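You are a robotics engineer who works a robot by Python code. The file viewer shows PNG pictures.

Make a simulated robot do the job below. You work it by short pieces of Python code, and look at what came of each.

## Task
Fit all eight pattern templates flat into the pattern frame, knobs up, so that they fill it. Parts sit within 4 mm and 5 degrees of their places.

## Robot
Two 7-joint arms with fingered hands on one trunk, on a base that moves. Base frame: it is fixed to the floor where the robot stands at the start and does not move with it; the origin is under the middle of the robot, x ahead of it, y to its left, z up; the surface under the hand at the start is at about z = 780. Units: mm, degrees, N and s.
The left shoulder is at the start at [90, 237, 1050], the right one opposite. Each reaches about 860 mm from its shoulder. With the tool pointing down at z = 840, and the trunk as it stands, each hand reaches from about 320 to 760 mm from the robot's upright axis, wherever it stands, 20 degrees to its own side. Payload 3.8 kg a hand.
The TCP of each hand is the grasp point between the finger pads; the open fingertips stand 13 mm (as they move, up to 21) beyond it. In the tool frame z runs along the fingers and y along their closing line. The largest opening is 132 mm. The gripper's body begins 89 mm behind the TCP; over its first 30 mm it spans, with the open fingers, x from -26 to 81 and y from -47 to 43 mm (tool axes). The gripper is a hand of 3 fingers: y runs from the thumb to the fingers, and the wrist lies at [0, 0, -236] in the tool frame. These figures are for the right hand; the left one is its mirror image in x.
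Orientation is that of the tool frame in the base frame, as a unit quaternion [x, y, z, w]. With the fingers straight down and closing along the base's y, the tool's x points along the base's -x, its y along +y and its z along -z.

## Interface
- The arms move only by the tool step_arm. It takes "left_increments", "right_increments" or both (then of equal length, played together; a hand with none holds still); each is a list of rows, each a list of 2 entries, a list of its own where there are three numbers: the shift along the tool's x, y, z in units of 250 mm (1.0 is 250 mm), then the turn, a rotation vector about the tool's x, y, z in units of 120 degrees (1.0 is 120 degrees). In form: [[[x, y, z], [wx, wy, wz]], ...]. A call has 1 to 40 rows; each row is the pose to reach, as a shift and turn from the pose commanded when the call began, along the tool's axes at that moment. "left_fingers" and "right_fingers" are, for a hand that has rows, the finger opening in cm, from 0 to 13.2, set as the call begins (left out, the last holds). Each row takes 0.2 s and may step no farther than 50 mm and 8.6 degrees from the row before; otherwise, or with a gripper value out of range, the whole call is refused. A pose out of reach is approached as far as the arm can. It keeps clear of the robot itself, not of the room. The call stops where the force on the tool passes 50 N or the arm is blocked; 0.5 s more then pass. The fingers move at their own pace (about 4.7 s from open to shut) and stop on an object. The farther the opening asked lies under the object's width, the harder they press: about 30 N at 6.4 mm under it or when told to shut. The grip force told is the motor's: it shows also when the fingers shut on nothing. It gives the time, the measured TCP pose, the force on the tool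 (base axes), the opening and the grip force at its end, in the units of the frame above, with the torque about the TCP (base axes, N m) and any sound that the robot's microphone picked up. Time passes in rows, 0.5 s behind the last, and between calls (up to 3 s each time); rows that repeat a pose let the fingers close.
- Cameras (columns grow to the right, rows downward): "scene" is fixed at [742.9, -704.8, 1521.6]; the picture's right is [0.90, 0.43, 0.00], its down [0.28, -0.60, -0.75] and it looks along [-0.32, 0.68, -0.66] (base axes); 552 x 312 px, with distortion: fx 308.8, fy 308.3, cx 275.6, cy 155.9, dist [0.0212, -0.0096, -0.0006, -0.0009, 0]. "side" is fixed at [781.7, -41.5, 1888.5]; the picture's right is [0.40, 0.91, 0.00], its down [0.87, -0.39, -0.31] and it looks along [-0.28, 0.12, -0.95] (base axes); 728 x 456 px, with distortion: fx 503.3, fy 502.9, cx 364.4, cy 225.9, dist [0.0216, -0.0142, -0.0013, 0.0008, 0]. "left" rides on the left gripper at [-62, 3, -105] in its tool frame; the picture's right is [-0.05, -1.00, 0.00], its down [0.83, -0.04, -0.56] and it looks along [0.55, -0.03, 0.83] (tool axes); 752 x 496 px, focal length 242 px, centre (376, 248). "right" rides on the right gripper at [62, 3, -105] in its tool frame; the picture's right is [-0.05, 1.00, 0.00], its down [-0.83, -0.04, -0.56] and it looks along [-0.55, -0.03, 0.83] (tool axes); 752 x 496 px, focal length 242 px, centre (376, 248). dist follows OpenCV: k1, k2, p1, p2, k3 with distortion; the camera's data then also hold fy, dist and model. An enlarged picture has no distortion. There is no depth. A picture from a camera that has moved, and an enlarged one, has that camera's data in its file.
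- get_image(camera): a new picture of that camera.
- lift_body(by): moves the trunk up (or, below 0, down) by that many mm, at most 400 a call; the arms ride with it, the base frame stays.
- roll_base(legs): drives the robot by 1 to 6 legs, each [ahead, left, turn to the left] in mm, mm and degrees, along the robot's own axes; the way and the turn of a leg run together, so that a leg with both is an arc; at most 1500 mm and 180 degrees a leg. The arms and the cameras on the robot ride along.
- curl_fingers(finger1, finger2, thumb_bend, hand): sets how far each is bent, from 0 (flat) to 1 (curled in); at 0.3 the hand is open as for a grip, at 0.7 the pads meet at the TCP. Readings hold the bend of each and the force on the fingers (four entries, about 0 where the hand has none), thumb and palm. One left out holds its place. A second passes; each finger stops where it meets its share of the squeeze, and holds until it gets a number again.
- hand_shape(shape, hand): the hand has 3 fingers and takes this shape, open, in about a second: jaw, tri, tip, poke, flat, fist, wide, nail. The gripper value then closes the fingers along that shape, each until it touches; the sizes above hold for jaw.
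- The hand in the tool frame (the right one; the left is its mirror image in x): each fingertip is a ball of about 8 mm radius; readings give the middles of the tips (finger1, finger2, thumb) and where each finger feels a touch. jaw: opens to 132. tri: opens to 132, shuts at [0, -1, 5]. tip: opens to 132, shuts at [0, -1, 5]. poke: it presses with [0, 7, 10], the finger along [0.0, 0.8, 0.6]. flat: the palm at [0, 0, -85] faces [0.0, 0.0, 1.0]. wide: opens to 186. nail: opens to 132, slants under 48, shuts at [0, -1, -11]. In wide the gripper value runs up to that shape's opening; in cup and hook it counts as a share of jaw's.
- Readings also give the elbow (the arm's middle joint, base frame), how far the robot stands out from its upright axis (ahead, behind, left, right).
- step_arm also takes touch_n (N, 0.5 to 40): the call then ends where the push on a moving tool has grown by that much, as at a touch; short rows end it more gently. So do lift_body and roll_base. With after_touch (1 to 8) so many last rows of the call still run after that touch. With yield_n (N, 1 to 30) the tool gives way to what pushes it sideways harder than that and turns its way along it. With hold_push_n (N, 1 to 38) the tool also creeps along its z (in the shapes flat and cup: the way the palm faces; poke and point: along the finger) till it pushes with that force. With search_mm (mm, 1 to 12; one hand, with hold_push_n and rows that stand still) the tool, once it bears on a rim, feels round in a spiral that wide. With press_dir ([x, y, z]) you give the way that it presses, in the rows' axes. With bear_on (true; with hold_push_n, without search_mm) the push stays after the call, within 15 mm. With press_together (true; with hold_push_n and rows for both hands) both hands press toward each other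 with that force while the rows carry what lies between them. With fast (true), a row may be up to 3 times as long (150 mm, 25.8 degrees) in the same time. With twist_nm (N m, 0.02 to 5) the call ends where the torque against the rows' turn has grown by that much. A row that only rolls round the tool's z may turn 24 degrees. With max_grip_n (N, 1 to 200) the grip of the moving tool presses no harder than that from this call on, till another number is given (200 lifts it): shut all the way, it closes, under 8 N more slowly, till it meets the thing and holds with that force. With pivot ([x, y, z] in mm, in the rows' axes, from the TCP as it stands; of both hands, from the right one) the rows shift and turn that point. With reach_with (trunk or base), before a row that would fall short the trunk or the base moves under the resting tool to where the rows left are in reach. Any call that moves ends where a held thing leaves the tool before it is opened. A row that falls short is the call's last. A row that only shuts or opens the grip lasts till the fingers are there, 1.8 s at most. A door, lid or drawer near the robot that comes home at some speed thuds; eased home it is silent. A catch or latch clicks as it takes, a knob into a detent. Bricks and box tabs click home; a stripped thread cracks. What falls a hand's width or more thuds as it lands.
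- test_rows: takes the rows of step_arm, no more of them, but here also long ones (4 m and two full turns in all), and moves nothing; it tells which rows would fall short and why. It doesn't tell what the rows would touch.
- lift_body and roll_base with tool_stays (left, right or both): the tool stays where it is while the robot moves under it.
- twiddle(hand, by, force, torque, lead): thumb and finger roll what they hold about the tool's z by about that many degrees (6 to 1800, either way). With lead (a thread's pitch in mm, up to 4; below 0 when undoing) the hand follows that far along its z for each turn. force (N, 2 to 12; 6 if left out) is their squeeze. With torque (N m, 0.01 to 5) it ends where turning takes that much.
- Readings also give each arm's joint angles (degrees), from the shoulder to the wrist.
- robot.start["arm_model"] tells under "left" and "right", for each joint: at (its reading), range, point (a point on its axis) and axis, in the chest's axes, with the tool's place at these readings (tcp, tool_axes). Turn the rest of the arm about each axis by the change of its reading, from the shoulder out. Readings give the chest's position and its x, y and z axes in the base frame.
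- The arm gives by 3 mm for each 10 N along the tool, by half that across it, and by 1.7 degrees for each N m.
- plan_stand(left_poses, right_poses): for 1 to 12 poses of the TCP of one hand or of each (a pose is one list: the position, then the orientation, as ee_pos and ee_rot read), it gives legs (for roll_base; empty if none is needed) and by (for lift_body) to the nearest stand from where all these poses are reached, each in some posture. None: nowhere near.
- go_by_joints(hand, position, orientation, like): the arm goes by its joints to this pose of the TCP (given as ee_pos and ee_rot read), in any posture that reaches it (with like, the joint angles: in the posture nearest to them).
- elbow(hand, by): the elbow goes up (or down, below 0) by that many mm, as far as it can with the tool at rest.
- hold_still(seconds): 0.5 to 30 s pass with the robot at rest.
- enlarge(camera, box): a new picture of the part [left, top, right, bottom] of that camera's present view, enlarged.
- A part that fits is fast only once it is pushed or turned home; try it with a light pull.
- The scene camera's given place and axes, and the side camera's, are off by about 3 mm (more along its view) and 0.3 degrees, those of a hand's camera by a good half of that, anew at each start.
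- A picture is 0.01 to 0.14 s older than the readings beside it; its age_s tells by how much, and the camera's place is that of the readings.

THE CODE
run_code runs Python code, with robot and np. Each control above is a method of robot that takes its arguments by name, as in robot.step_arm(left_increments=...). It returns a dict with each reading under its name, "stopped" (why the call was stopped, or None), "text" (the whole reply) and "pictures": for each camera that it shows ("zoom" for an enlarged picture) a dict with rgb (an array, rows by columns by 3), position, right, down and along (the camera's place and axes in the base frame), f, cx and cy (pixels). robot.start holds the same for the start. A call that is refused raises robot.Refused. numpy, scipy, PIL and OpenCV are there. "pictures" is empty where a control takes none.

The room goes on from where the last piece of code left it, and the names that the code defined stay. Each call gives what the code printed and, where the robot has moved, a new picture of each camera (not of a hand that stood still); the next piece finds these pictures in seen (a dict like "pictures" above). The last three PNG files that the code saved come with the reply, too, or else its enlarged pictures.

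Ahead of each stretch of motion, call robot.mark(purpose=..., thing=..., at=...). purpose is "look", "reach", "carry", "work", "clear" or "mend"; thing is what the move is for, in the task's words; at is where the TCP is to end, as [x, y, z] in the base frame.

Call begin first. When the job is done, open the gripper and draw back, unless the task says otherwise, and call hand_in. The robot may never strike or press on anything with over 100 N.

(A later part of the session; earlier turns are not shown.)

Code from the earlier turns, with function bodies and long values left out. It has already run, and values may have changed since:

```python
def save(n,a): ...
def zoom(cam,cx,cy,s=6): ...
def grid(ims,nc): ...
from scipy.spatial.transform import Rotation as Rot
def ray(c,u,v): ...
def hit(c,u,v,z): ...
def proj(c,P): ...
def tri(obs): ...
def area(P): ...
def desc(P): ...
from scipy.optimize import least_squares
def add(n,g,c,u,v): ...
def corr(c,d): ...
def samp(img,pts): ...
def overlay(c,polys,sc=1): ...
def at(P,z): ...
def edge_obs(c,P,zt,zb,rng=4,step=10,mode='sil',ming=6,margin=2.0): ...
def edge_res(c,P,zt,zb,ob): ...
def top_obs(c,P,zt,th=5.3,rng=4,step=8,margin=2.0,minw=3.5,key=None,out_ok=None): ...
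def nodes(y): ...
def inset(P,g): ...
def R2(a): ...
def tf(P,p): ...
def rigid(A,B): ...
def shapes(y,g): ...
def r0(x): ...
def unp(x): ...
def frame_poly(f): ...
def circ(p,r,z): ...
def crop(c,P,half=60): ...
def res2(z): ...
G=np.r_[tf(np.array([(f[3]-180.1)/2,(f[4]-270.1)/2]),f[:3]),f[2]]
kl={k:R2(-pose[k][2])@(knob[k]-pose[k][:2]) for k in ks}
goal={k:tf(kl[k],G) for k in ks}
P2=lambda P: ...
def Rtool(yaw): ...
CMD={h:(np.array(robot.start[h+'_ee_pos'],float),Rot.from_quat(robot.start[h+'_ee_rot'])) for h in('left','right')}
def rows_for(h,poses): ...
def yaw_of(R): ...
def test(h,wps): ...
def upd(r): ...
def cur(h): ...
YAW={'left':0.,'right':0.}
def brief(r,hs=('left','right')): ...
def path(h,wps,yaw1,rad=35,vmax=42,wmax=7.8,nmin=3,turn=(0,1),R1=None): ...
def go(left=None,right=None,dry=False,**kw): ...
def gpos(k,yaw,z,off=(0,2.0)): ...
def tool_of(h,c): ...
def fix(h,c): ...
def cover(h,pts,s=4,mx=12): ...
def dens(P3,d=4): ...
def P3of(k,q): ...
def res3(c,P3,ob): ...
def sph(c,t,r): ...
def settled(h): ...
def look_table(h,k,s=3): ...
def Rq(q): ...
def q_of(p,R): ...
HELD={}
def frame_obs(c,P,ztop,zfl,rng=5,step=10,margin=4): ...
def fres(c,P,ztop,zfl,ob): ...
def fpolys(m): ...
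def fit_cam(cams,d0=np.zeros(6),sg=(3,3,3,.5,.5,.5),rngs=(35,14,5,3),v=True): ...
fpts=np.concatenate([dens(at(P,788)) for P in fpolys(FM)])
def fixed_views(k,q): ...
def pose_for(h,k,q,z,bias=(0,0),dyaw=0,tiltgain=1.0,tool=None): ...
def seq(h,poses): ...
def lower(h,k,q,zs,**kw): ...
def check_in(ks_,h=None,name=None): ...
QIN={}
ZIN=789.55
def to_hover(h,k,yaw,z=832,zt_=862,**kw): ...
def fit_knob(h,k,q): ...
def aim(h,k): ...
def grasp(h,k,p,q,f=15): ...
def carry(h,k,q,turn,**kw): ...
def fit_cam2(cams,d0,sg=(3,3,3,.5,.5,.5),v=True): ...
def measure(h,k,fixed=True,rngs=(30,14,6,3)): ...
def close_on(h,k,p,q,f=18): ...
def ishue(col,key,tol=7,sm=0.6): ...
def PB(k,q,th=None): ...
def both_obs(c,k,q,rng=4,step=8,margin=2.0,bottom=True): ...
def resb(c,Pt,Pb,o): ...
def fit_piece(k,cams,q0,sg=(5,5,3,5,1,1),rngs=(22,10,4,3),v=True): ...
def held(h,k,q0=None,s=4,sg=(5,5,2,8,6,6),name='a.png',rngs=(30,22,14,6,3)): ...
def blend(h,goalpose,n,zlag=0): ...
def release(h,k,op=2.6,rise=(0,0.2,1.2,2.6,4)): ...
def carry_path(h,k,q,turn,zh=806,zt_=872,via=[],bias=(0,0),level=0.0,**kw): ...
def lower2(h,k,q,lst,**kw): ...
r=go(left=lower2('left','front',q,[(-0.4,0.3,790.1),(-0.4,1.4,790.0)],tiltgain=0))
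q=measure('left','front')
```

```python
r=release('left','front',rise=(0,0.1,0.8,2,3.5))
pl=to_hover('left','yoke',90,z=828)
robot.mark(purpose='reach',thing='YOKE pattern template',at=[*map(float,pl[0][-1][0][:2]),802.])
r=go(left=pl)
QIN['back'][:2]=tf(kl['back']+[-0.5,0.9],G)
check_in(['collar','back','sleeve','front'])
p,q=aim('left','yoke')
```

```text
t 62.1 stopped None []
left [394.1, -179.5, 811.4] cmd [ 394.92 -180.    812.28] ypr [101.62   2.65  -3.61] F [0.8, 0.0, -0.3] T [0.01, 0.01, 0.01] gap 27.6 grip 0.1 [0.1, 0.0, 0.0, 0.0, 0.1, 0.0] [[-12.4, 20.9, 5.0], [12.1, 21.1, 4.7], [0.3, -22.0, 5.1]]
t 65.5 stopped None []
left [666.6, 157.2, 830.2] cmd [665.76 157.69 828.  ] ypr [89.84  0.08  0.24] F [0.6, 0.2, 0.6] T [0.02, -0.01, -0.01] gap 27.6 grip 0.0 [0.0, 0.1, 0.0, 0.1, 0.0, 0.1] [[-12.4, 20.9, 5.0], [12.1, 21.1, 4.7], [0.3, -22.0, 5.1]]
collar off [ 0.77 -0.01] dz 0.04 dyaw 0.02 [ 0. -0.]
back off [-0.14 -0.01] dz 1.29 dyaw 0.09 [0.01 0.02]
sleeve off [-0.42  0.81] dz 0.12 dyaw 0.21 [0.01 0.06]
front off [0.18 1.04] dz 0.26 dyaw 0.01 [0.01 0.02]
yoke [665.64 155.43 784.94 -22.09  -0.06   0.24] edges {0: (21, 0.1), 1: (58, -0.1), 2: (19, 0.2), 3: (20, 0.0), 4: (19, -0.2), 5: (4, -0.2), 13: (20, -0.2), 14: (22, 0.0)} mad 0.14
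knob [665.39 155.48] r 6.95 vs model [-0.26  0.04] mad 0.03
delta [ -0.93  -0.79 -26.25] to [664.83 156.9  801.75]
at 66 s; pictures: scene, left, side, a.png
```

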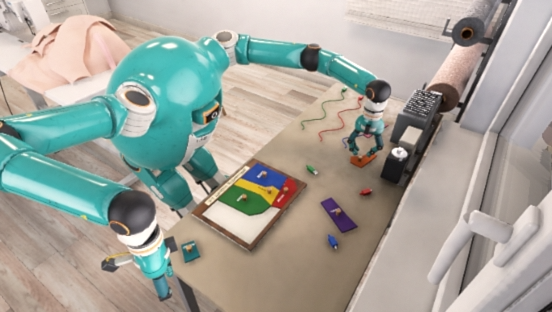

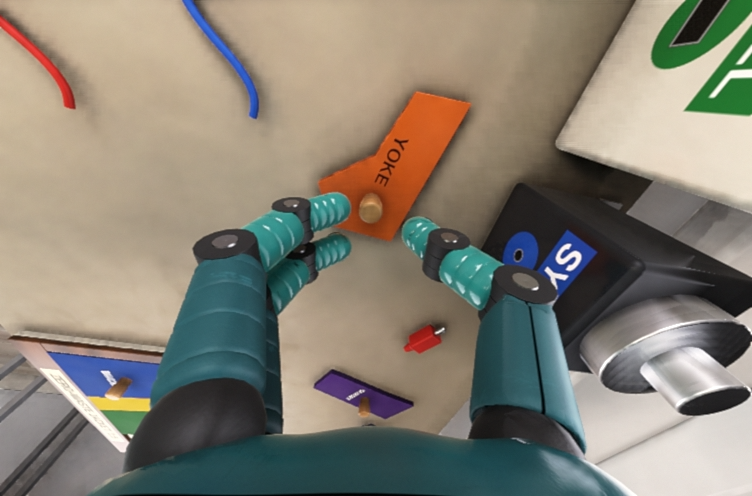

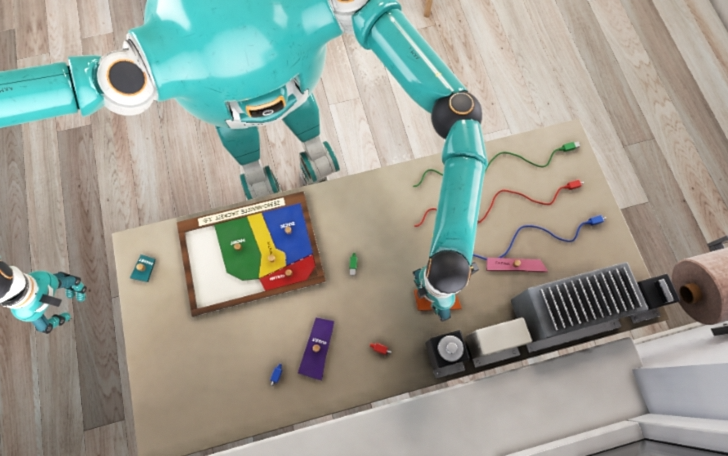

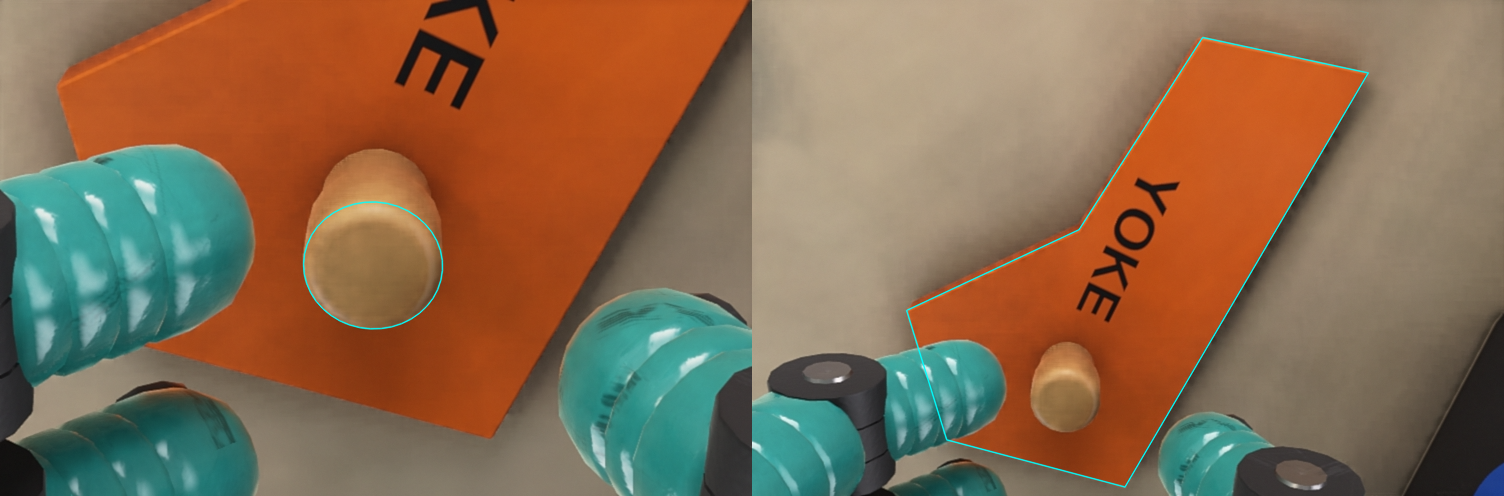

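```python
r=go(left=path('left',[p+[0,0,16],p+[0,0,1]],YAW['left'],vmax=12),touch_n=6)
def inner_obs(c,k,q,rng=5,step=8,margin=3):
    out=[]; H,W=c['rgb'].shape[:2]; Pt=P3of(k,q); n=len(Pt); ss=np.arange(-rng-4,rng+4.01,0.25)
    for i in range(n):
        a,b=Pt[i],Pt[(i+1)%n]; L=np.linalg.norm(b-a); t=(b-a)/L; nn=np.array([t[1],-t[0],0])
        X=a+np.arange(margin,L-margin,0.25)[:,None]*t; X=X[(X-c['position'])@c['along']>10]
        if len(X)<2: continue
        u=proj(c,X); ok=(u[:,0]>rng+8)&(u[:,0]<W-rng-8)&(u[:,1]>rng+8)&(u[:,1]<H-rng-8); X=X[ok]; u=u[ok]
        if len(X)<2: continue
        l=np.linalg.norm(u-u[0],axis=1); ti=(u[-1]-u[0])/l[-1]; ni=np.array([ti[1],-ti[0]])
        if ni@(proj(c,X[0]+nn)-u[0])<0: ni=-ni
        _,idx=np.unique((l/step).astype(int),return_index=True); u=u[idx]
        pr=samp(c['rgb'],u[:,None,None,:]+ss[None,:,None,None]*ni+np.arange(-3,4)[None,None,:,None]*ti).mean(2)
        for j in range(len(u)):
            inn=pr[j,:8].mean(0)
            if not ishue(inn,k): continue
            ch=inn-inn.mean(); v=pr[j]@ch/(inn@ch); b_=np.nonzero(v<0.6)[0]
            if not len(b_) or b_[0]<1 or abs(ss[b_[0]])>rng: continue
            b_=b_[0]; s_=ss[b_-1]+0.25*(v[b_-1]-0.6)/(v[b_-1]-v[b_]); out.append((i,0,*(u[j]+ni*s_)))
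    return np.array(out).reshape(-1,4)
def check_in(ks_,extra=[],free=False):
    cams=cover('side',fpts,6)[1]+cover('scene',fpts,6)[1]+[fix('side',zoom('side',252,258,5.5)),fix('scene',zoom('scene',250,204,4.5))]+extra
    for k in ks_:
        q0=QIN.get(k,np.r_[goal[k],ZIN,G[2],0,0]).copy(); q0[2]=ZIN; q0[4:]=0; x=np.r_[q0,0]
        sg=np.array([3,3,3,3,3,3,1] if free else [3,3,.01,3,.01,.01,1])
        for rg in(9,5,3):
            ob=[inner_obs(c,k,x[:6],rg) for c in cams]
            def rs(x):
                P=P3of(k,x[:6]); return np.concatenate([res3(c,P,o)-x[6] for c,o in zip(cams,ob)])
            x=least_squares(lambda x:np.concatenate([rs(x)]+[(x-np.r_[q0,0])/sg*.25]*16),x,loss='soft_l1',f_scale=.5,x_scale=np.minimum(sg,1)).x
        q=x[:6]
        if not free: QIN[k]=q
        print(k,'off',R2(-G[2])@(q[:2]-goal[k]),'dz %.2f dyaw %.2f'%(q[2]-ZIN,(q[3]-G[2]+180)%360-180),q[4:],'n',len(rs(x)),'mad %.2f bias %.2f'%(np.median(np.abs(rs(x))),x[6]))
check_in(['collar','back','sleeve','front'])
save('b.png',zoom('side',252,255,3.6)['rgb'])
p,q=aim('left','yoke')
```

```text
t 67.1 stopped None []
left [664.8, 158.4, 804.2] cmd [664.83 156.9  802.75] ypr [89.84  0.08  0.24] F [0.0, 0.3, -0.1] T [-0.01, 0.03, -0.01] gap 27.6 grip 0.0 [0.1, 0.0, 0.1, 0.0, 0.0, 0.1] [[-12.4, 20.9, 5.0], [12.1, 21.1, 4.7], [0.3, -22.0, 5.1]]
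collar off [0.88 0.14] dz -0.00 dyaw -0.05 [ 0. -0.] n 448 mad 0.13 bias 0.24
back off [-0.58  1.07] dz 0.00 dyaw 0.08 [-0.  0.] n 514 mad 0.25 bias -0.20
sleeve off [-0.31  0.7 ] dz 0.00 dyaw 0.14 [-0.  0.] n 612 mad 0.13 bias 0.15
front off [0.34 1.26] dz -0.01 dyaw 0.02 [ 0. -0.] n 436 mad 0.32 bias 0.60
yoke [665.34 155.95 784.62 -22.26  -0.12   0.28] edges {0: (16, 0.1), 1: (84, -0.0), 2: (22, 0.1), 3: (57, 0.0), 4: (9, -0.4), 5: (3, -0.4), 13: (57, -0.1), 14: (32, -0.0)} mad 0.09
knob [665.04 155.75] r 6.85 vs model [-0.3 -0.2] mad 0.04
delta [ 0.53 -0.86 -0.23] to [665.36 156.04 802.52]
at 67 s; pictures: scene, left, side, b.png, a.png
```

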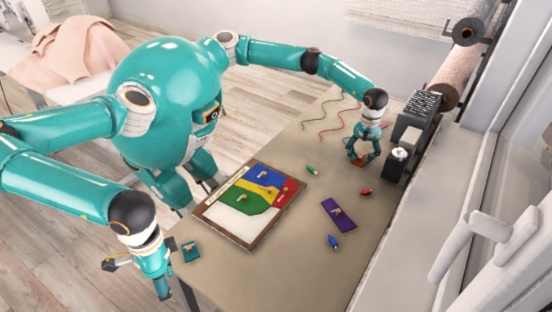

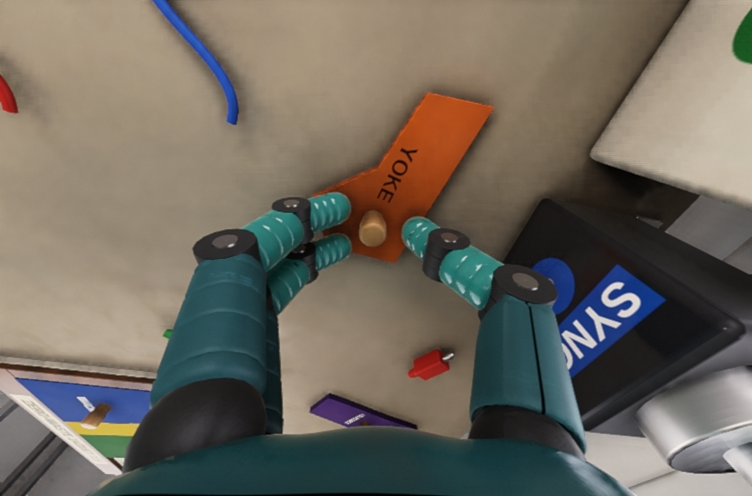

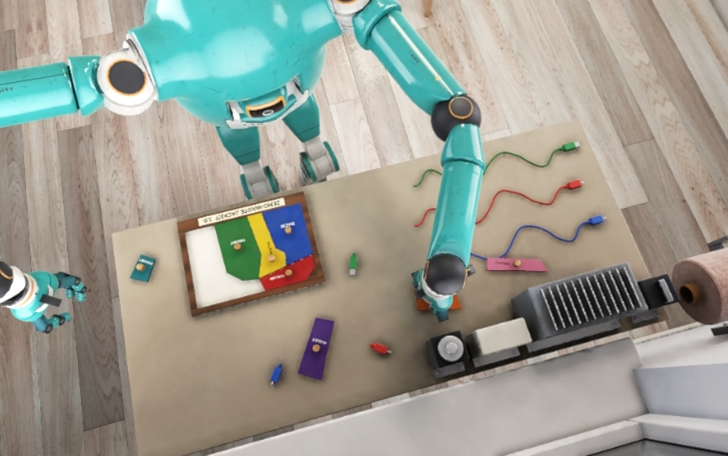

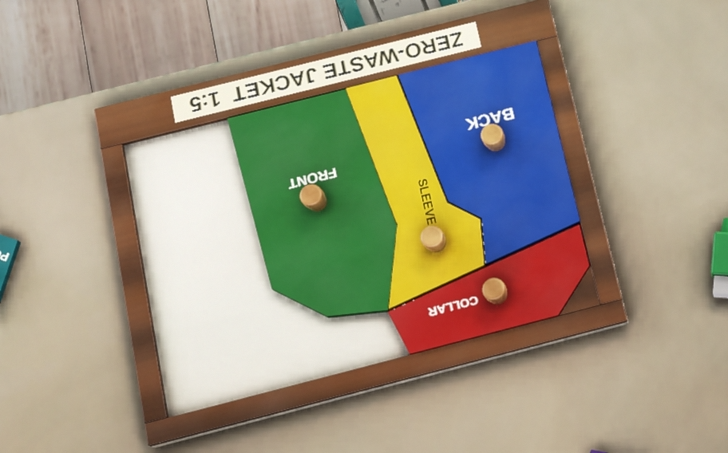

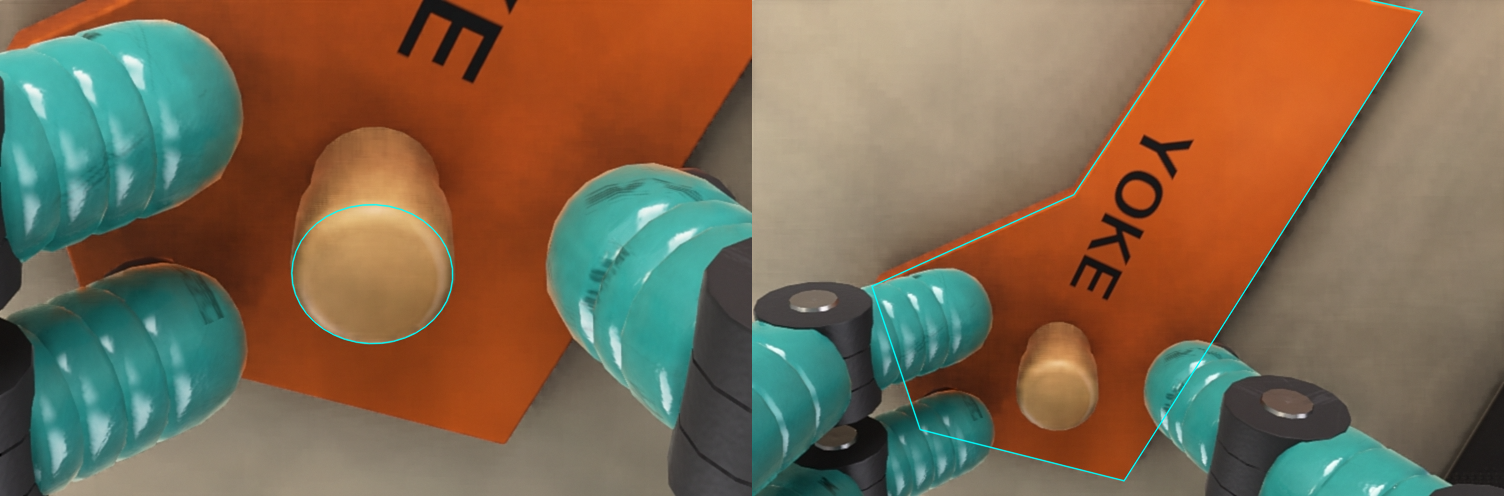

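```python
def close_on(h,k,p,q,f=10,n=6):
    r=go(**{h:([(p,CMD[h][1])]*n,YAW[h]),h+'_fingers':0},max_grip_n=f); print(r.get(h+'_touch'))
    pt,Rt=settled(h); q0=q.copy(); q0[:3]=pt+Rt.apply([0,2,16.5])
    c,cams,q=held(h,k,q0); ff=r[h+'_finger forces']
    return q,min(ff[0],ff[1],ff[4])>2
q,ok=close_on('left','yoke',p+[0,0.2,-0.4],q)
if ok:
    r=carry('left','yoke',q,13,zh=804,zt_=862,bias=(0,-4),level=0.7)
    if r: q=measure('left','yoke')
```

```text
t 68.8 stopped None []
left [665.6, 156.3, 802.2] cmd [665.36 156.24 802.12] ypr [89.84  0.16  0.16] F [-0.6, -0.4, 0.1] T [-0.02, 0.0, 0.01] gap 5.4 grip 6.8 [3.2, 3.0, 0.0, 0.0, 4.9, 0.1] [[-12.1, 8.5, 5.2], [12.3, 10.0, 4.8], [-0.1, -10.6, 2.7]]
[[-6.3, 6.5, 5.1], [5.7, 7.7, 4.7], [1.0, -3.6, 3.8]]
yoke [666.36 154.73 785.42 -21.34  -0.7   -0.11] edges {0: (12, 0.0), 1: (88, -0.0), 2: (30, 0.1), 3: (49, 0.1), 4: (26, -0.2), 13: (49, -0.1), 14: (45, -0.0)} mad 0.12
in hand [ 0.96  1.82 16.24] [-111.11   -0.28    1.03]
t 72.4 stopped None []
left [464.0, -236.1, 820.5] cmd [ 468.32 -235.    821.24] ypr [102.5    0.29   0.38] F [-0.6, -0.3, 0.8] T [0.02, 0.02, -0.02] gap 5.0 grip 6.9 [3.3, 3.0, 0.1, 0.1, 5.1, 0.0] [[-12.1, 8.5, 5.2], [12.3, 10.0, 4.8], [0.2, -11.0, 4.2]]
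yoke [ 464.22 -237.73  803.72   -9.06   -0.28   -0.18] edges {0: (12, -0.1), 1: (87, 0.0), 2: (30, -0.1), 3: (49, -0.1), 4: (45, -0.0), 13: (49, 0.2), 14: (46, 0.1)} mad 0.16
in hand [ 1.06  2.14 16.14] [-111.43   -0.31    0.92]
cam [-1.08  1.38 -0.42  0.05  0.19  0.02] [(81, 0.5), (14, -0.3), (0, None), (0, None), (44, 0.3), (108, 0.2), (0, None), (182, 0.0), (109, 0.3), (78, -0.1), (0, None), (46, -0.0), (196, 0.3)] mad 0.28
yoke [ 462.82 -236.26  803.02   -9.01   -0.24   -0.2 ] edges {0: (16, 0.4), 1: (105, 0.1), 2: (32, 0.0), 3: (67, -0.2), 4: (54, -0.1), 5: (2, 0.2), 10: (11, 1.1), 11: (19, 0.3), 13: (49, 0.3), 14: (46, 0.2)} mad 0.19
>> off (u,v) [-3.77 -4.72] dz 13.47 dyaw -0.04 tilt [-0.24 -0.2 ] corner dz [13.49 13.65 13.31 13.22 13.33 13.33]
at 72 s; pictures: scene, left, side, a.png
```

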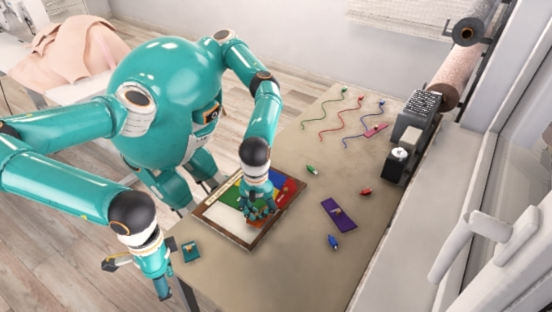

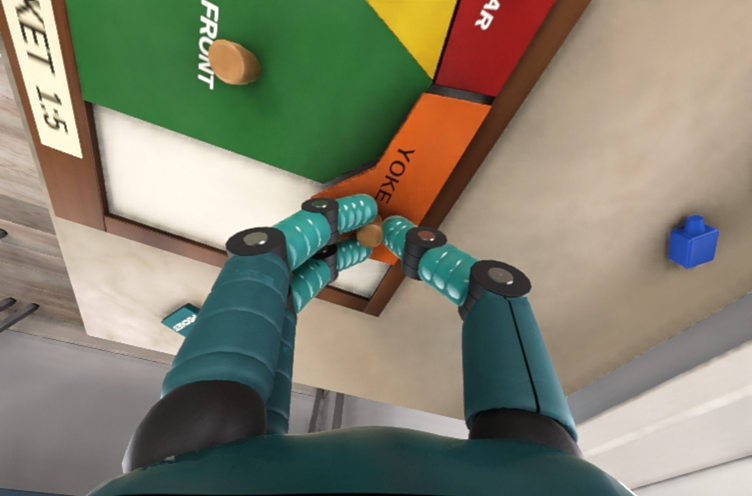

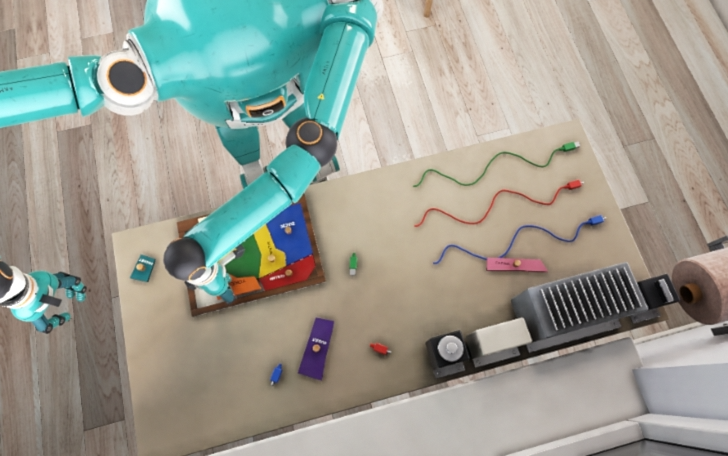

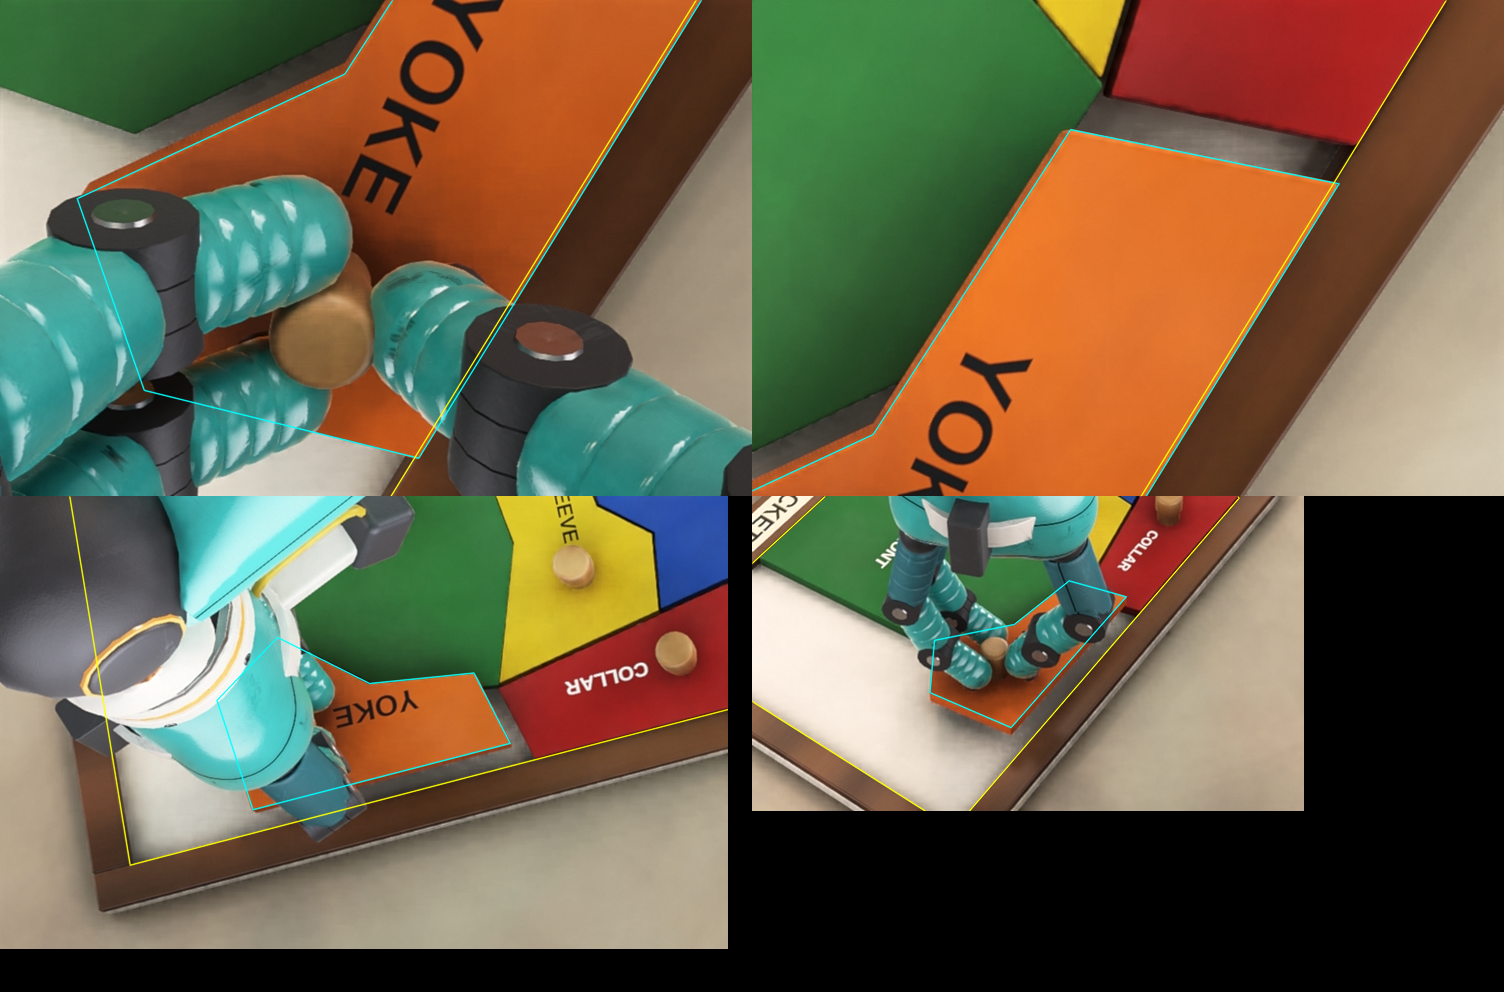

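```python
r=go(left=lower2('left','yoke',q,[(-1.5,-4.2,801),(0,-4,798.5),(0,-4,797)]),touch_n=3)
q=measure('left','yoke')
```

```text
t 73.3 stopped None []
left [470.0, -235.8, 813.6] cmd [ 472.21 -234.94  815.22] ypr [102.5    0.43   0.93] F [0.9, -0.2, 0.2] T [-0.01, 0.03, 0.0] gap 5.0 grip 7.4 [3.3, 3.0, 0.0, 0.1, 5.0, 0.0] [[-12.1, 8.5, 5.2], [12.3, 10.0, 4.8], [0.2, -11.0, 4.2]]
yoke [ 470.92 -237.59  797.66   -9.16    0.17   -0.2 ] edges {0: (10, -0.0), 1: (88, 0.0), 2: (31, -0.0), 3: (42, 6.1), 4: (45, -0.0), 13: (49, 0.1), 14: (46, 0.1)} mad 0.10
in hand [ 1.09  2.13 16.24] [-111.37   -0.57    1.  ]
cam [-2.3   0.94 -1.09 -0.07  0.2   0.07] [(107, 0.5), (16, -0.5), (0, None), (0, None), (62, -0.1), (36, 0.0), (0, None), (194, 0.1), (127, 0.4), (118, -0.1), (0, None), (56, 0.6), (235, 0.1)] mad 0.26
yoke [ 468.31 -236.79  796.52   -9.09    0.13    0.05] edges {0: (15, 0.4), 1: (101, 0.0), 2: (32, 0.1), 3: (66, -0.1), 4: (55, -0.2), 5: (2, 0.2), 10: (11, 0.9), 11: (14, 0.3), 13: (48, 0.2), 14: (47, 0.1)} mad 0.14
>> off (u,v) [ 1.74 -4.38] dz 6.97 dyaw -0.13 tilt [0.13 0.05] corner dz [6.93 6.89 7.09 7.11 7.04 7.01]
at 73 s; pictures: scene, left, side, a.png
```

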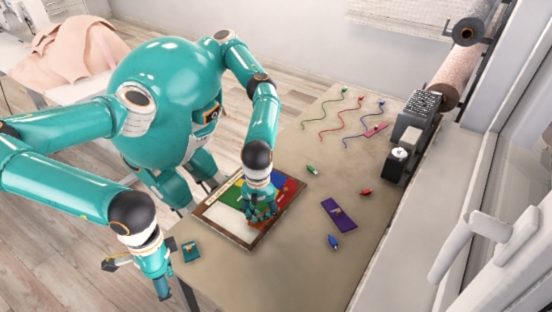

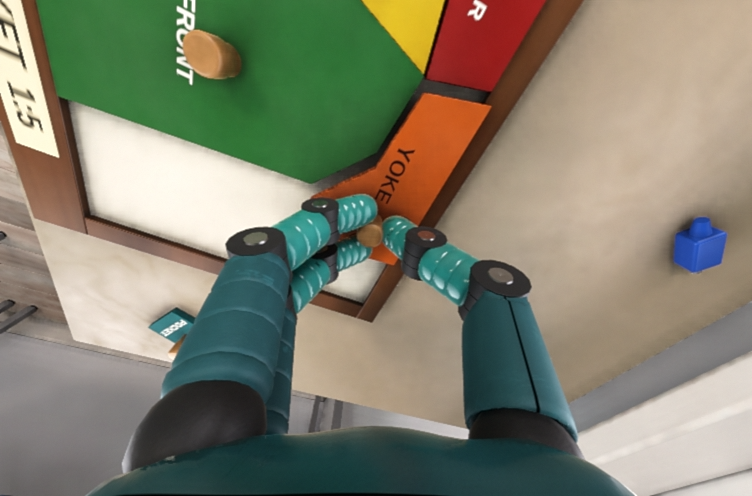

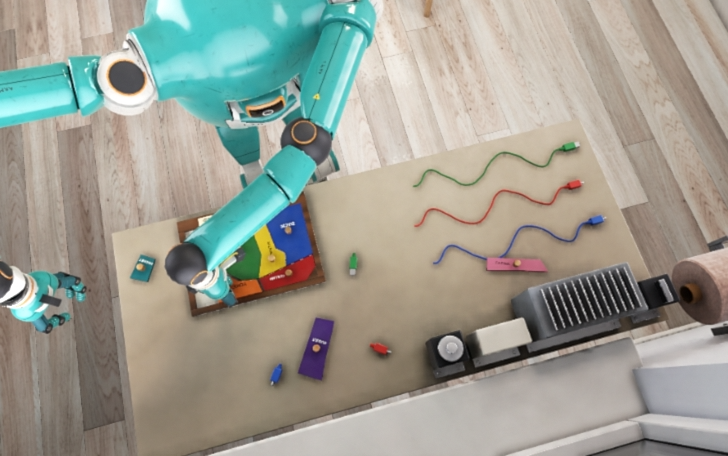

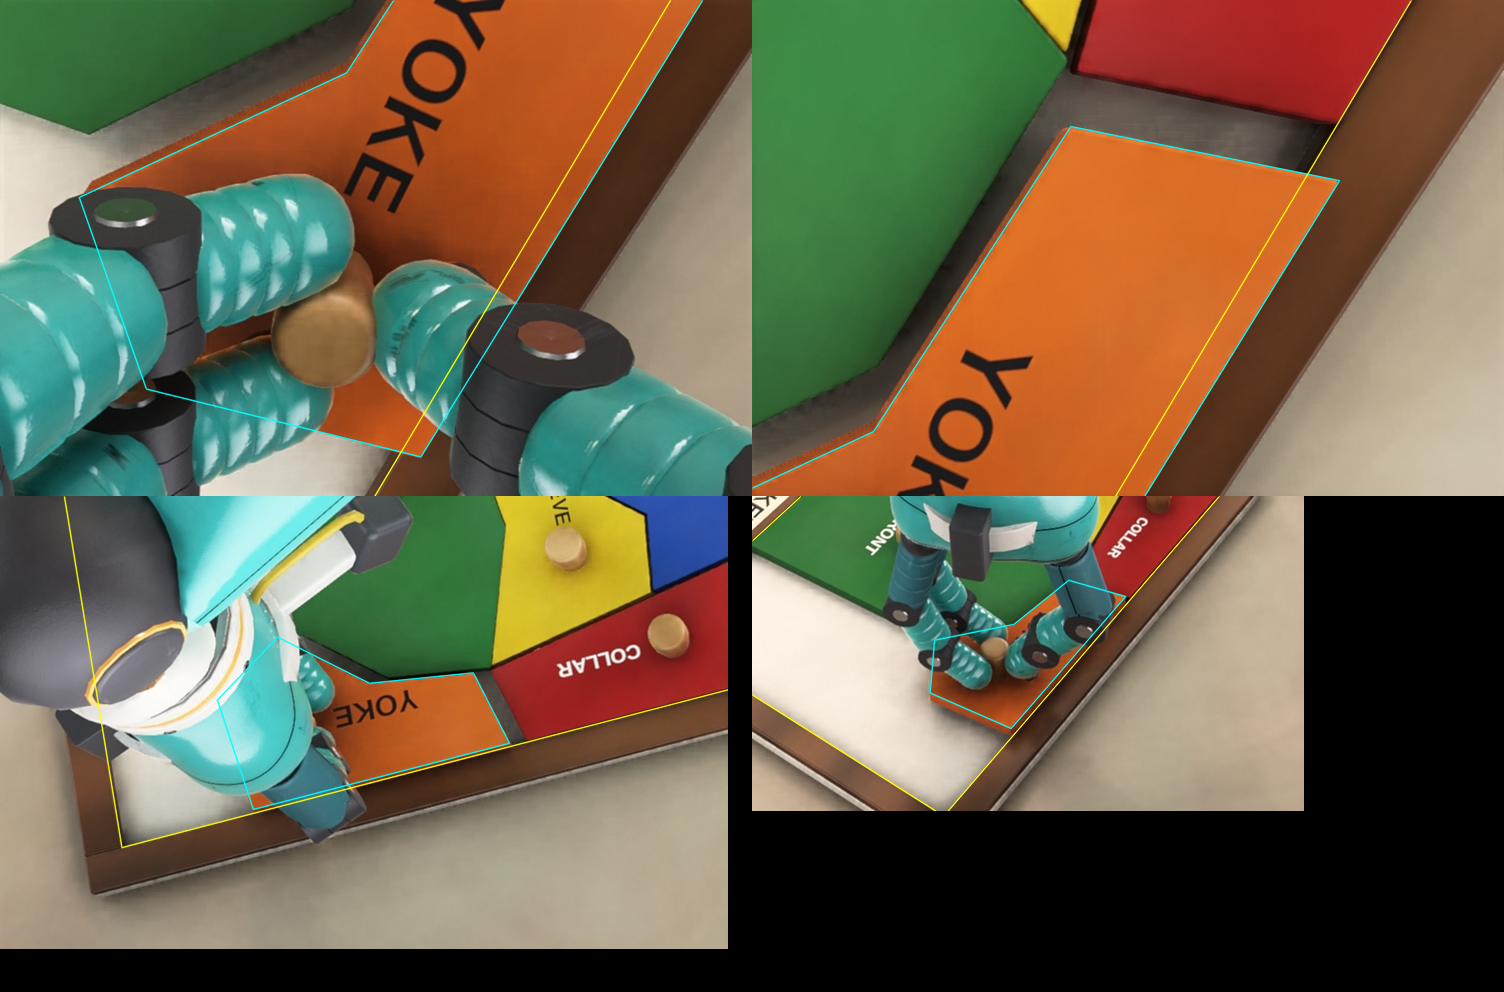

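```python
r=go(left=lower2('left','yoke',q,[(0.1,-4.3,796.3),(0.1,-4.3,795),(0.1,-4.3,793),(0.1,-4.0,791.4),(0.2,-2.4,790.9),(0.4,-0.6,790.6),(0.5,0.6,790.3),(0.5,0.7,789.7)]),touch_n=3)
q=measure('left','yoke')
```

```text
t 75.1 stopped None []
left [471.3, -229.8, 808.2] cmd [ 471.76 -229.69  808.4 ] ypr [102.5    0.43   0.93] F [0.2, 0.1, -0.6] T [0.0, -0.01, 0.0] gap 5.0 grip 7.0 [3.3, 3.0, 0.1, 0.0, 5.0, 0.0] [[-12.1, 8.5, 5.2], [12.3, 10.0, 4.8], [0.2, -11.0, 4.2]]
yoke [ 471.73 -232.73  791.16   -9.05   -0.13   -0.53] edges {0: (12, -0.0), 1: (87, -0.0), 2: (30, 0.0), 3: (48, -0.0), 4: (47, -0.0)} mad 0.05
in hand [ 1.07  2.08 16.32] [-111.39   -0.75    1.2 ]
cam [-4.03  0.18 -0.45  0.07  0.24 -0.06] [(134, 0.4), (41, -0.4), (0, None), (0, None), (41, -0.4), (26, 0.1), (0, None), (161, 0.1), (152, 0.3), (88, -0.1), (0, None), (90, -0.3), (259, 0.2)] mad 0.34
yoke [ 467.16 -232.42  790.47   -9.09   -0.11   -0.43] edges {0: (18, 0.3), 1: (101, 0.0), 2: (32, 0.1), 3: (66, -0.0), 4: (56, -0.1), 5: (2, 0.2)} mad 0.10
>> off (u,v) [-0.08 -0.25] dz 0.92 dyaw -0.13 tilt [-0.11 -0.43] corner dz [0.79 1.13 1.06 0.84 0.82 0.64]
at 75 s; pictures: scene, left, side, a.png
```

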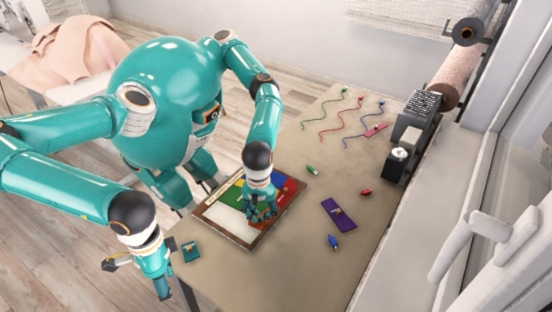

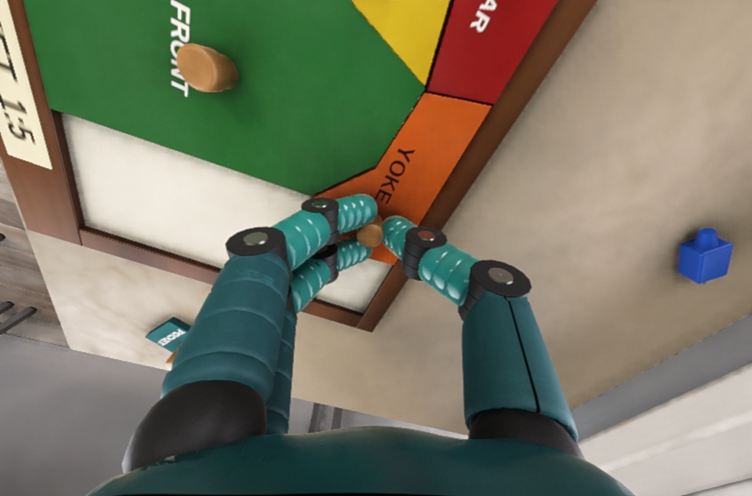

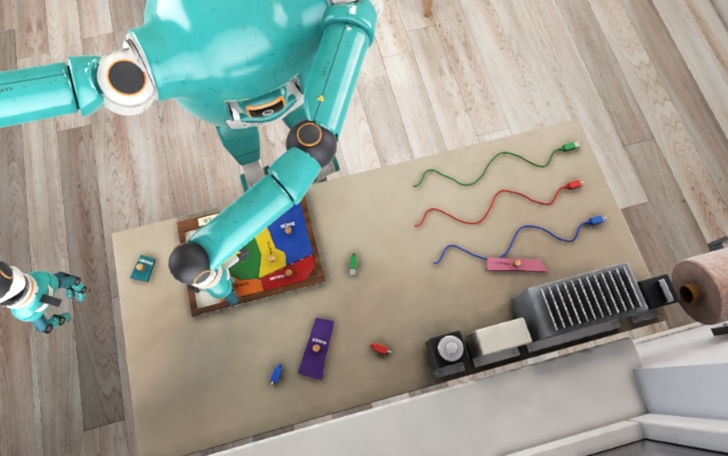

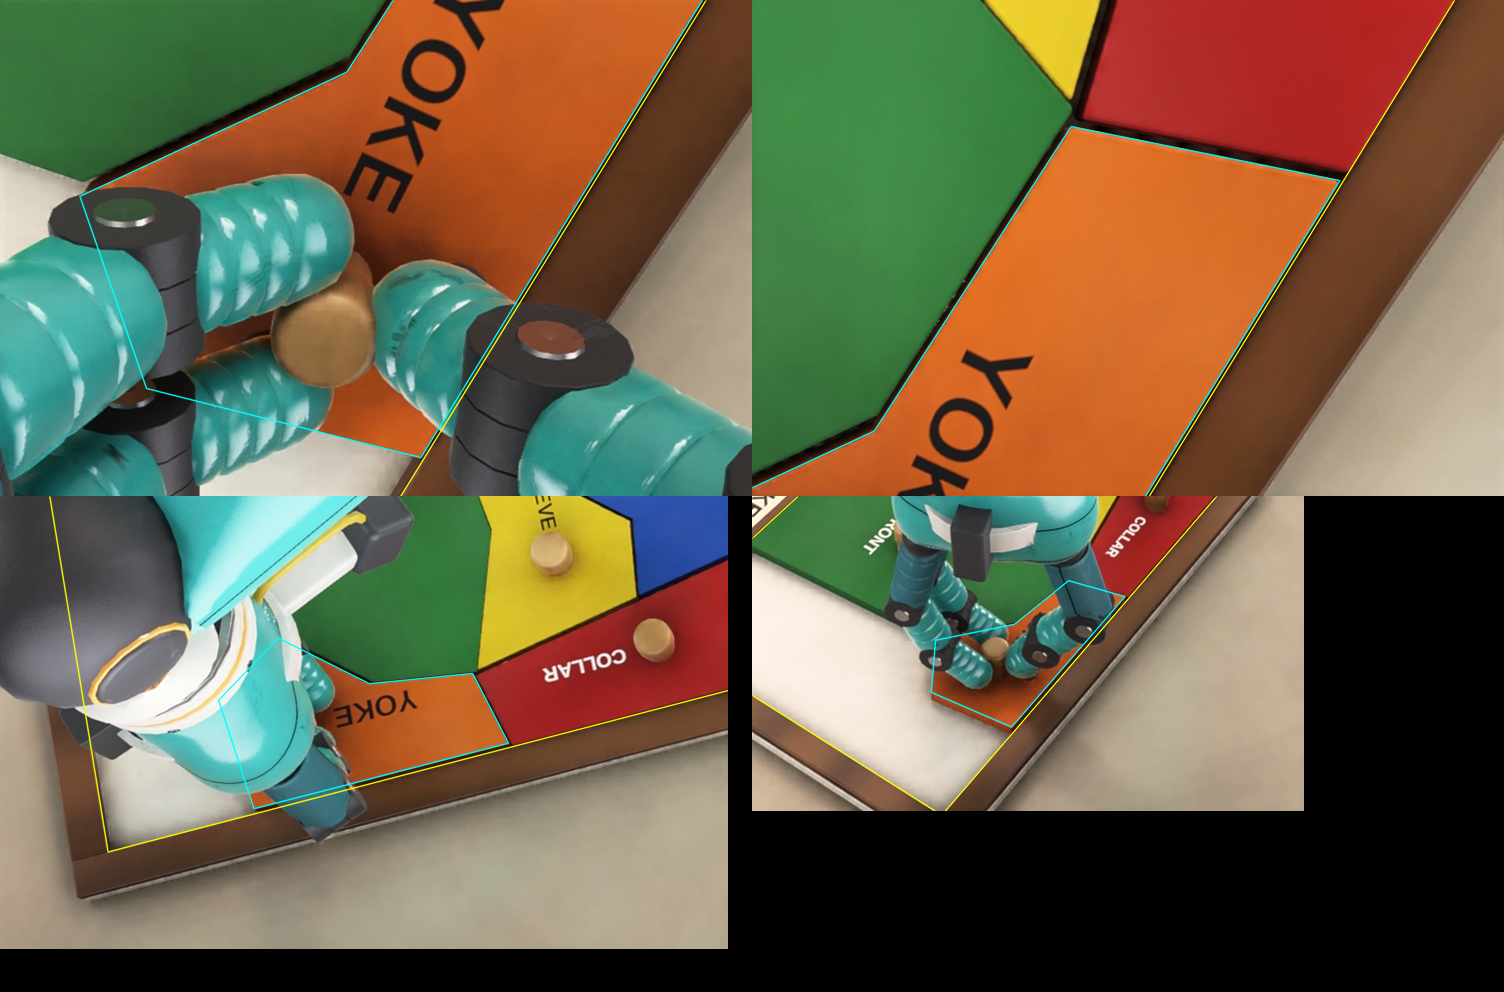

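```python
r=go(left=lower2('left','yoke',q,[(0.7,0.9,789.6)],tiltgain=0))
r=release('left','yoke',rise=(0,0.1,0.8,2,3.5))
pl=to_hover('left','facing',165,z=828)
robot.mark(purpose='reach',thing='FACING pattern template',at=[*map(float,pl[0][-1][0][:2]),802.])
r=go(left=pl)
if r:
    check_in(['collar','back','sleeve','front','yoke'])
    p,q=aim('left','facing')
```

```text
t 75.8 stopped None []
left [471.1, -231.0, 808.6] cmd [ 472.71 -228.67  807.53] ypr [102.5    0.43   0.93] F [-1.3, 0.3, 0.8] T [-0.03, 0.04, 0.0] gap 4.9 grip 6.8 [3.6, 3.4, 0.0, 0.1, 4.7, 0.0] [[-12.1, 8.5, 5.2], [12.3, 10.0, 4.8], [0.5, -9.8, 4.4]]
t 78.0 stopped None []
left [472.5, -230.2, 811.6] cmd [ 472.71 -228.67  811.03] ypr [102.5    0.43   0.93] F [-0.4, -0.6, -0.8] T [-0.01, -0.01, -0.01] gap 26.7 grip 0.1 [0.0, 0.1, 0.0, 0.0, 0.0, 0.1] [[-12.7, 21.0, 5.7], [11.4, 20.5, 5.2], [-0.2, -21.6, 4.1]]
t 82.4 stopped None []
left [677.9, 372.3, 827.5] cmd [676.41 372.35 828.  ] ypr [164.71  -0.1   -0.13] F [1.0, 0.3, -0.5] T [0.01, 0.01, 0.01] gap 26.7 grip 0.1 [0.0, 0.0, 0.0, 0.0, 0.1, 0.1] [[-12.7, 21.0, 5.7], [11.4, 20.5, 5.2], [-0.2, -21.6, 4.1]]
collar off [0.86 0.24] dz 0.00 dyaw -0.02 [ 0. -0.] n 407 mad 0.13 bias 0.21
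back off [-0.58  1.07] dz 0.00 dyaw 0.08 [-0.  0.] n 514 mad 0.25 bias -0.19
sleeve off [-0.31  0.7 ] dz 0.00 dyaw 0.14 [-0.  0.] n 612 mad 0.13 bias 0.15
front off [0.21 1.2 ] dz -0.01 dyaw 0.07 [ 0. -0.] n 436 mad 0.32 bias 0.35
yoke off [0.95 0.54] dz -0.00 dyaw -0.01 [ 0. -0.] n 284 mad 0.12 bias 0.27
facing [675.71 369.71 785.    59.78   0.06  -0.09] edges {0: (5, -0.7), 1: (13, -1.5), 2: (13, 0.1), 3: (68, 0.1), 4: (15, 0.1), 13: (63, -0.1)} mad 0.13
knob [675.14 369.93] r 6.97 vs model [-0.56  0.22] mad 0.04
delta [ -2.87  -1.08 -25.68] to [673.54 371.27 802.32]
at 82 s; pictures: scene, left, side, a.png
```

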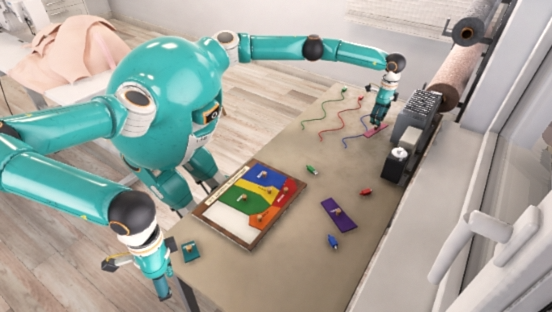

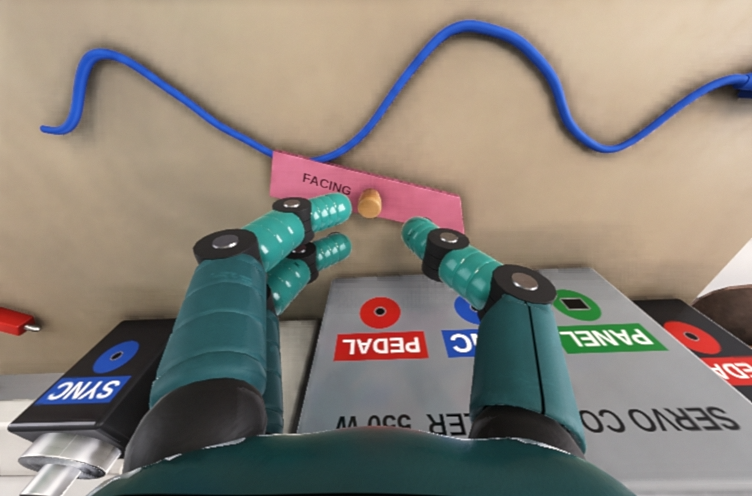

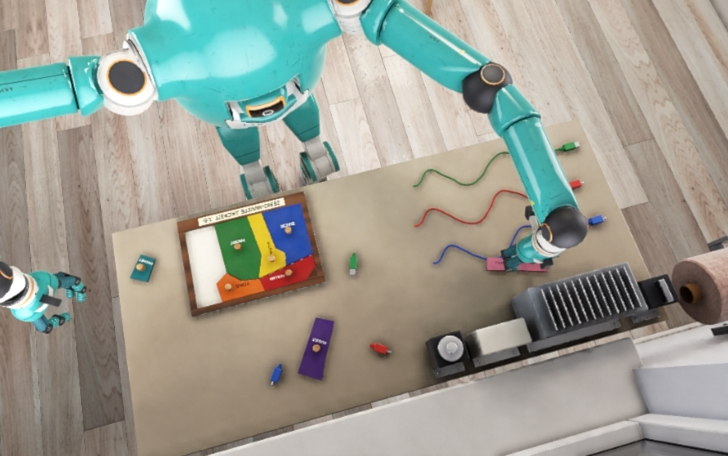

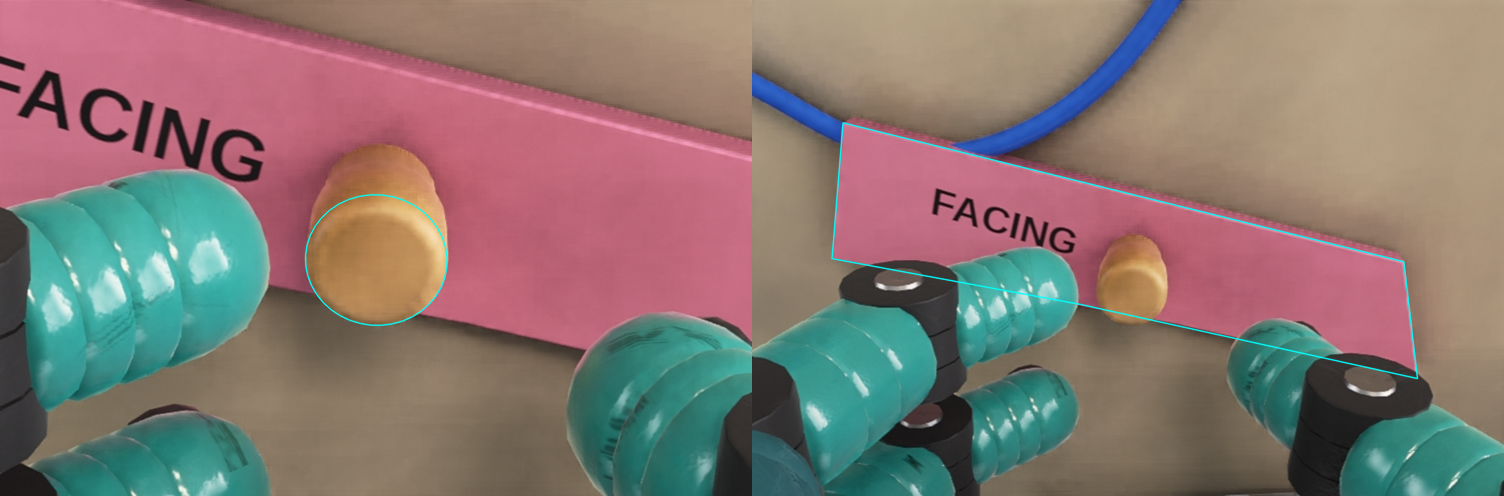

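```python
def descend(h,k,p,g=0.7):
    p=p.copy(); p[:2]=CMD[h][0][:2]+g*(p[:2]-CMD[h][0][:2])
    r=go(**{h:path(h,[p+[0,0,16],p+[0,0,1]],YAW[h],vmax=12)},touch_n=6)
    if r is None or r['stopped']: raise RuntimeError('descent stopped')
    p,q=aim(h,k)
    if np.linalg.norm(p-CMD[h][0])>3.5: raise RuntimeError('far off')
    return p,q
p,q=descend('left','facing',p)
q,ok=close_on('left','facing',p+[0,0,-0.3],q)
if ok:
    r=carry('left','facing',q,-69,zh=803,zt_=866,bias=(1.2,-3.2),level=0.6)
    if r: q=measure('left','facing')
```

```text
t 84.0 stopped None []
left [674.6, 370.4, 804.2] cmd [674.4  371.6  803.32] ypr [164.71  -0.1   -0.13] F [0.0, 0.4, -0.5] T [0.03, 0.02, 0.01] gap 26.7 grip 0.0 [0.0, 0.0, 0.1, 0.1, 0.0, 0.0] [[-12.7, 21.0, 5.7], [11.4, 20.5, 5.2], [-0.2, -21.6, 4.1]]
facing [677.89 369.88 783.68  59.85  -0.13  -0.24] edges {0: (7, 0.2), 1: (8, -2.2), 2: (10, 0.0), 3: (72, 0.1), 4: (16, -0.1), 13: (71, -0.1)} mad 0.12
knob [677.53 370.04] r 6.88 vs model [-0.35  0.16] mad 0.04
delta [ 0.63  1.08 -2.02] to [675.03 372.67 801.3 ]
t 85.6 stopped None []
left [675.2, 372.2, 801.6] cmd [675.03 372.67 801.  ] ypr [164.71  -0.21  -0.14] F [0.3, -0.1, -0.6] T [-0.04, -0.03, -0.01] gap 4.3 grip 10.1 [5.0, 3.2, 0.1, 0.1, 6.2, 0.1] [[-11.5, 10.6, 5.1], [12.6, 5.3, 4.7], [0.3, -9.5, 2.3]]
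[[-7.0, 7.6, 4.8], [5.1, 4.9, 5.2], [-1.6, -3.5, 4.1]]
facing [677.17 370.57 784.81  59.23   0.57  -0.83] edges {0: (16, -0.1), 1: (3, 1.1), 2: (18, 0.0), 3: (141, 0.0), 4: (22, -0.0), 13: (126, -0.0)} mad 0.13
in hand [-0.16  2.22 16.56] [-105.44   -0.69    0.7 ]
t 90.5 stopped None []
left [375.5, -241.5, 822.4] cmd [ 376.04 -242.06  820.54] ypr [96.97  0.26  0.23] F [-0.1, 0.1, 0.9] T [0.02, 0.01, -0.04] gap 2.2 grip 7.5 [5.6, 4.0, 0.0, 0.0, 4.6, 0.1] [[-12.9, 11.3, 6.3], [11.8, 1.0, 2.8], [0.3, -9.1, 3.0]]
facing [ 371.24 -243.08  807.78   -8.84   -4.22   -4.58] edges {0: (20, 0.5), 1: (2, 0.7), 2: (16, -0.1), 3: (142, 0.0), 4: (22, -0.0), 13: (143, 0.0)} mad 0.10
in hand [ 1.01  3.79 16.24] [-105.7    -4.32    5.1 ]
cam [-1.93 -0.23 -2.63  0.08  0.12 -0.04] [(34, 0.2), (12, -0.3), (0, None), (0, None), (5, -0.2), (121, 0.1), (0, None), (222, 0.0), (52, -0.2), (119, 0.1), (0, None), (118, 0.2), (284, 0.4), (293, 0.2)] mad 0.19
facing [ 369.09 -243.19  804.99   -8.94   -4.06   -4.3 ] edges {0: (24, 0.9), 1: (14, 0.1), 2: (26, 0.2), 3: (150, 0.0), 4: (26, 0.1), 10: (11, 1.3), 11: (18, 0.2), 12: (10, -0.0), 13: (142, -0.0)} mad 0.12
>> off (u,v) [-3.16 -5.03] dz 15.44 dyaw 0.02 tilt [-4.06 -4.3 ] corner dz [11.26 15.46 22.02 19.07  9.57]
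at 90 s; pictures: scene, left, side, a.png
```

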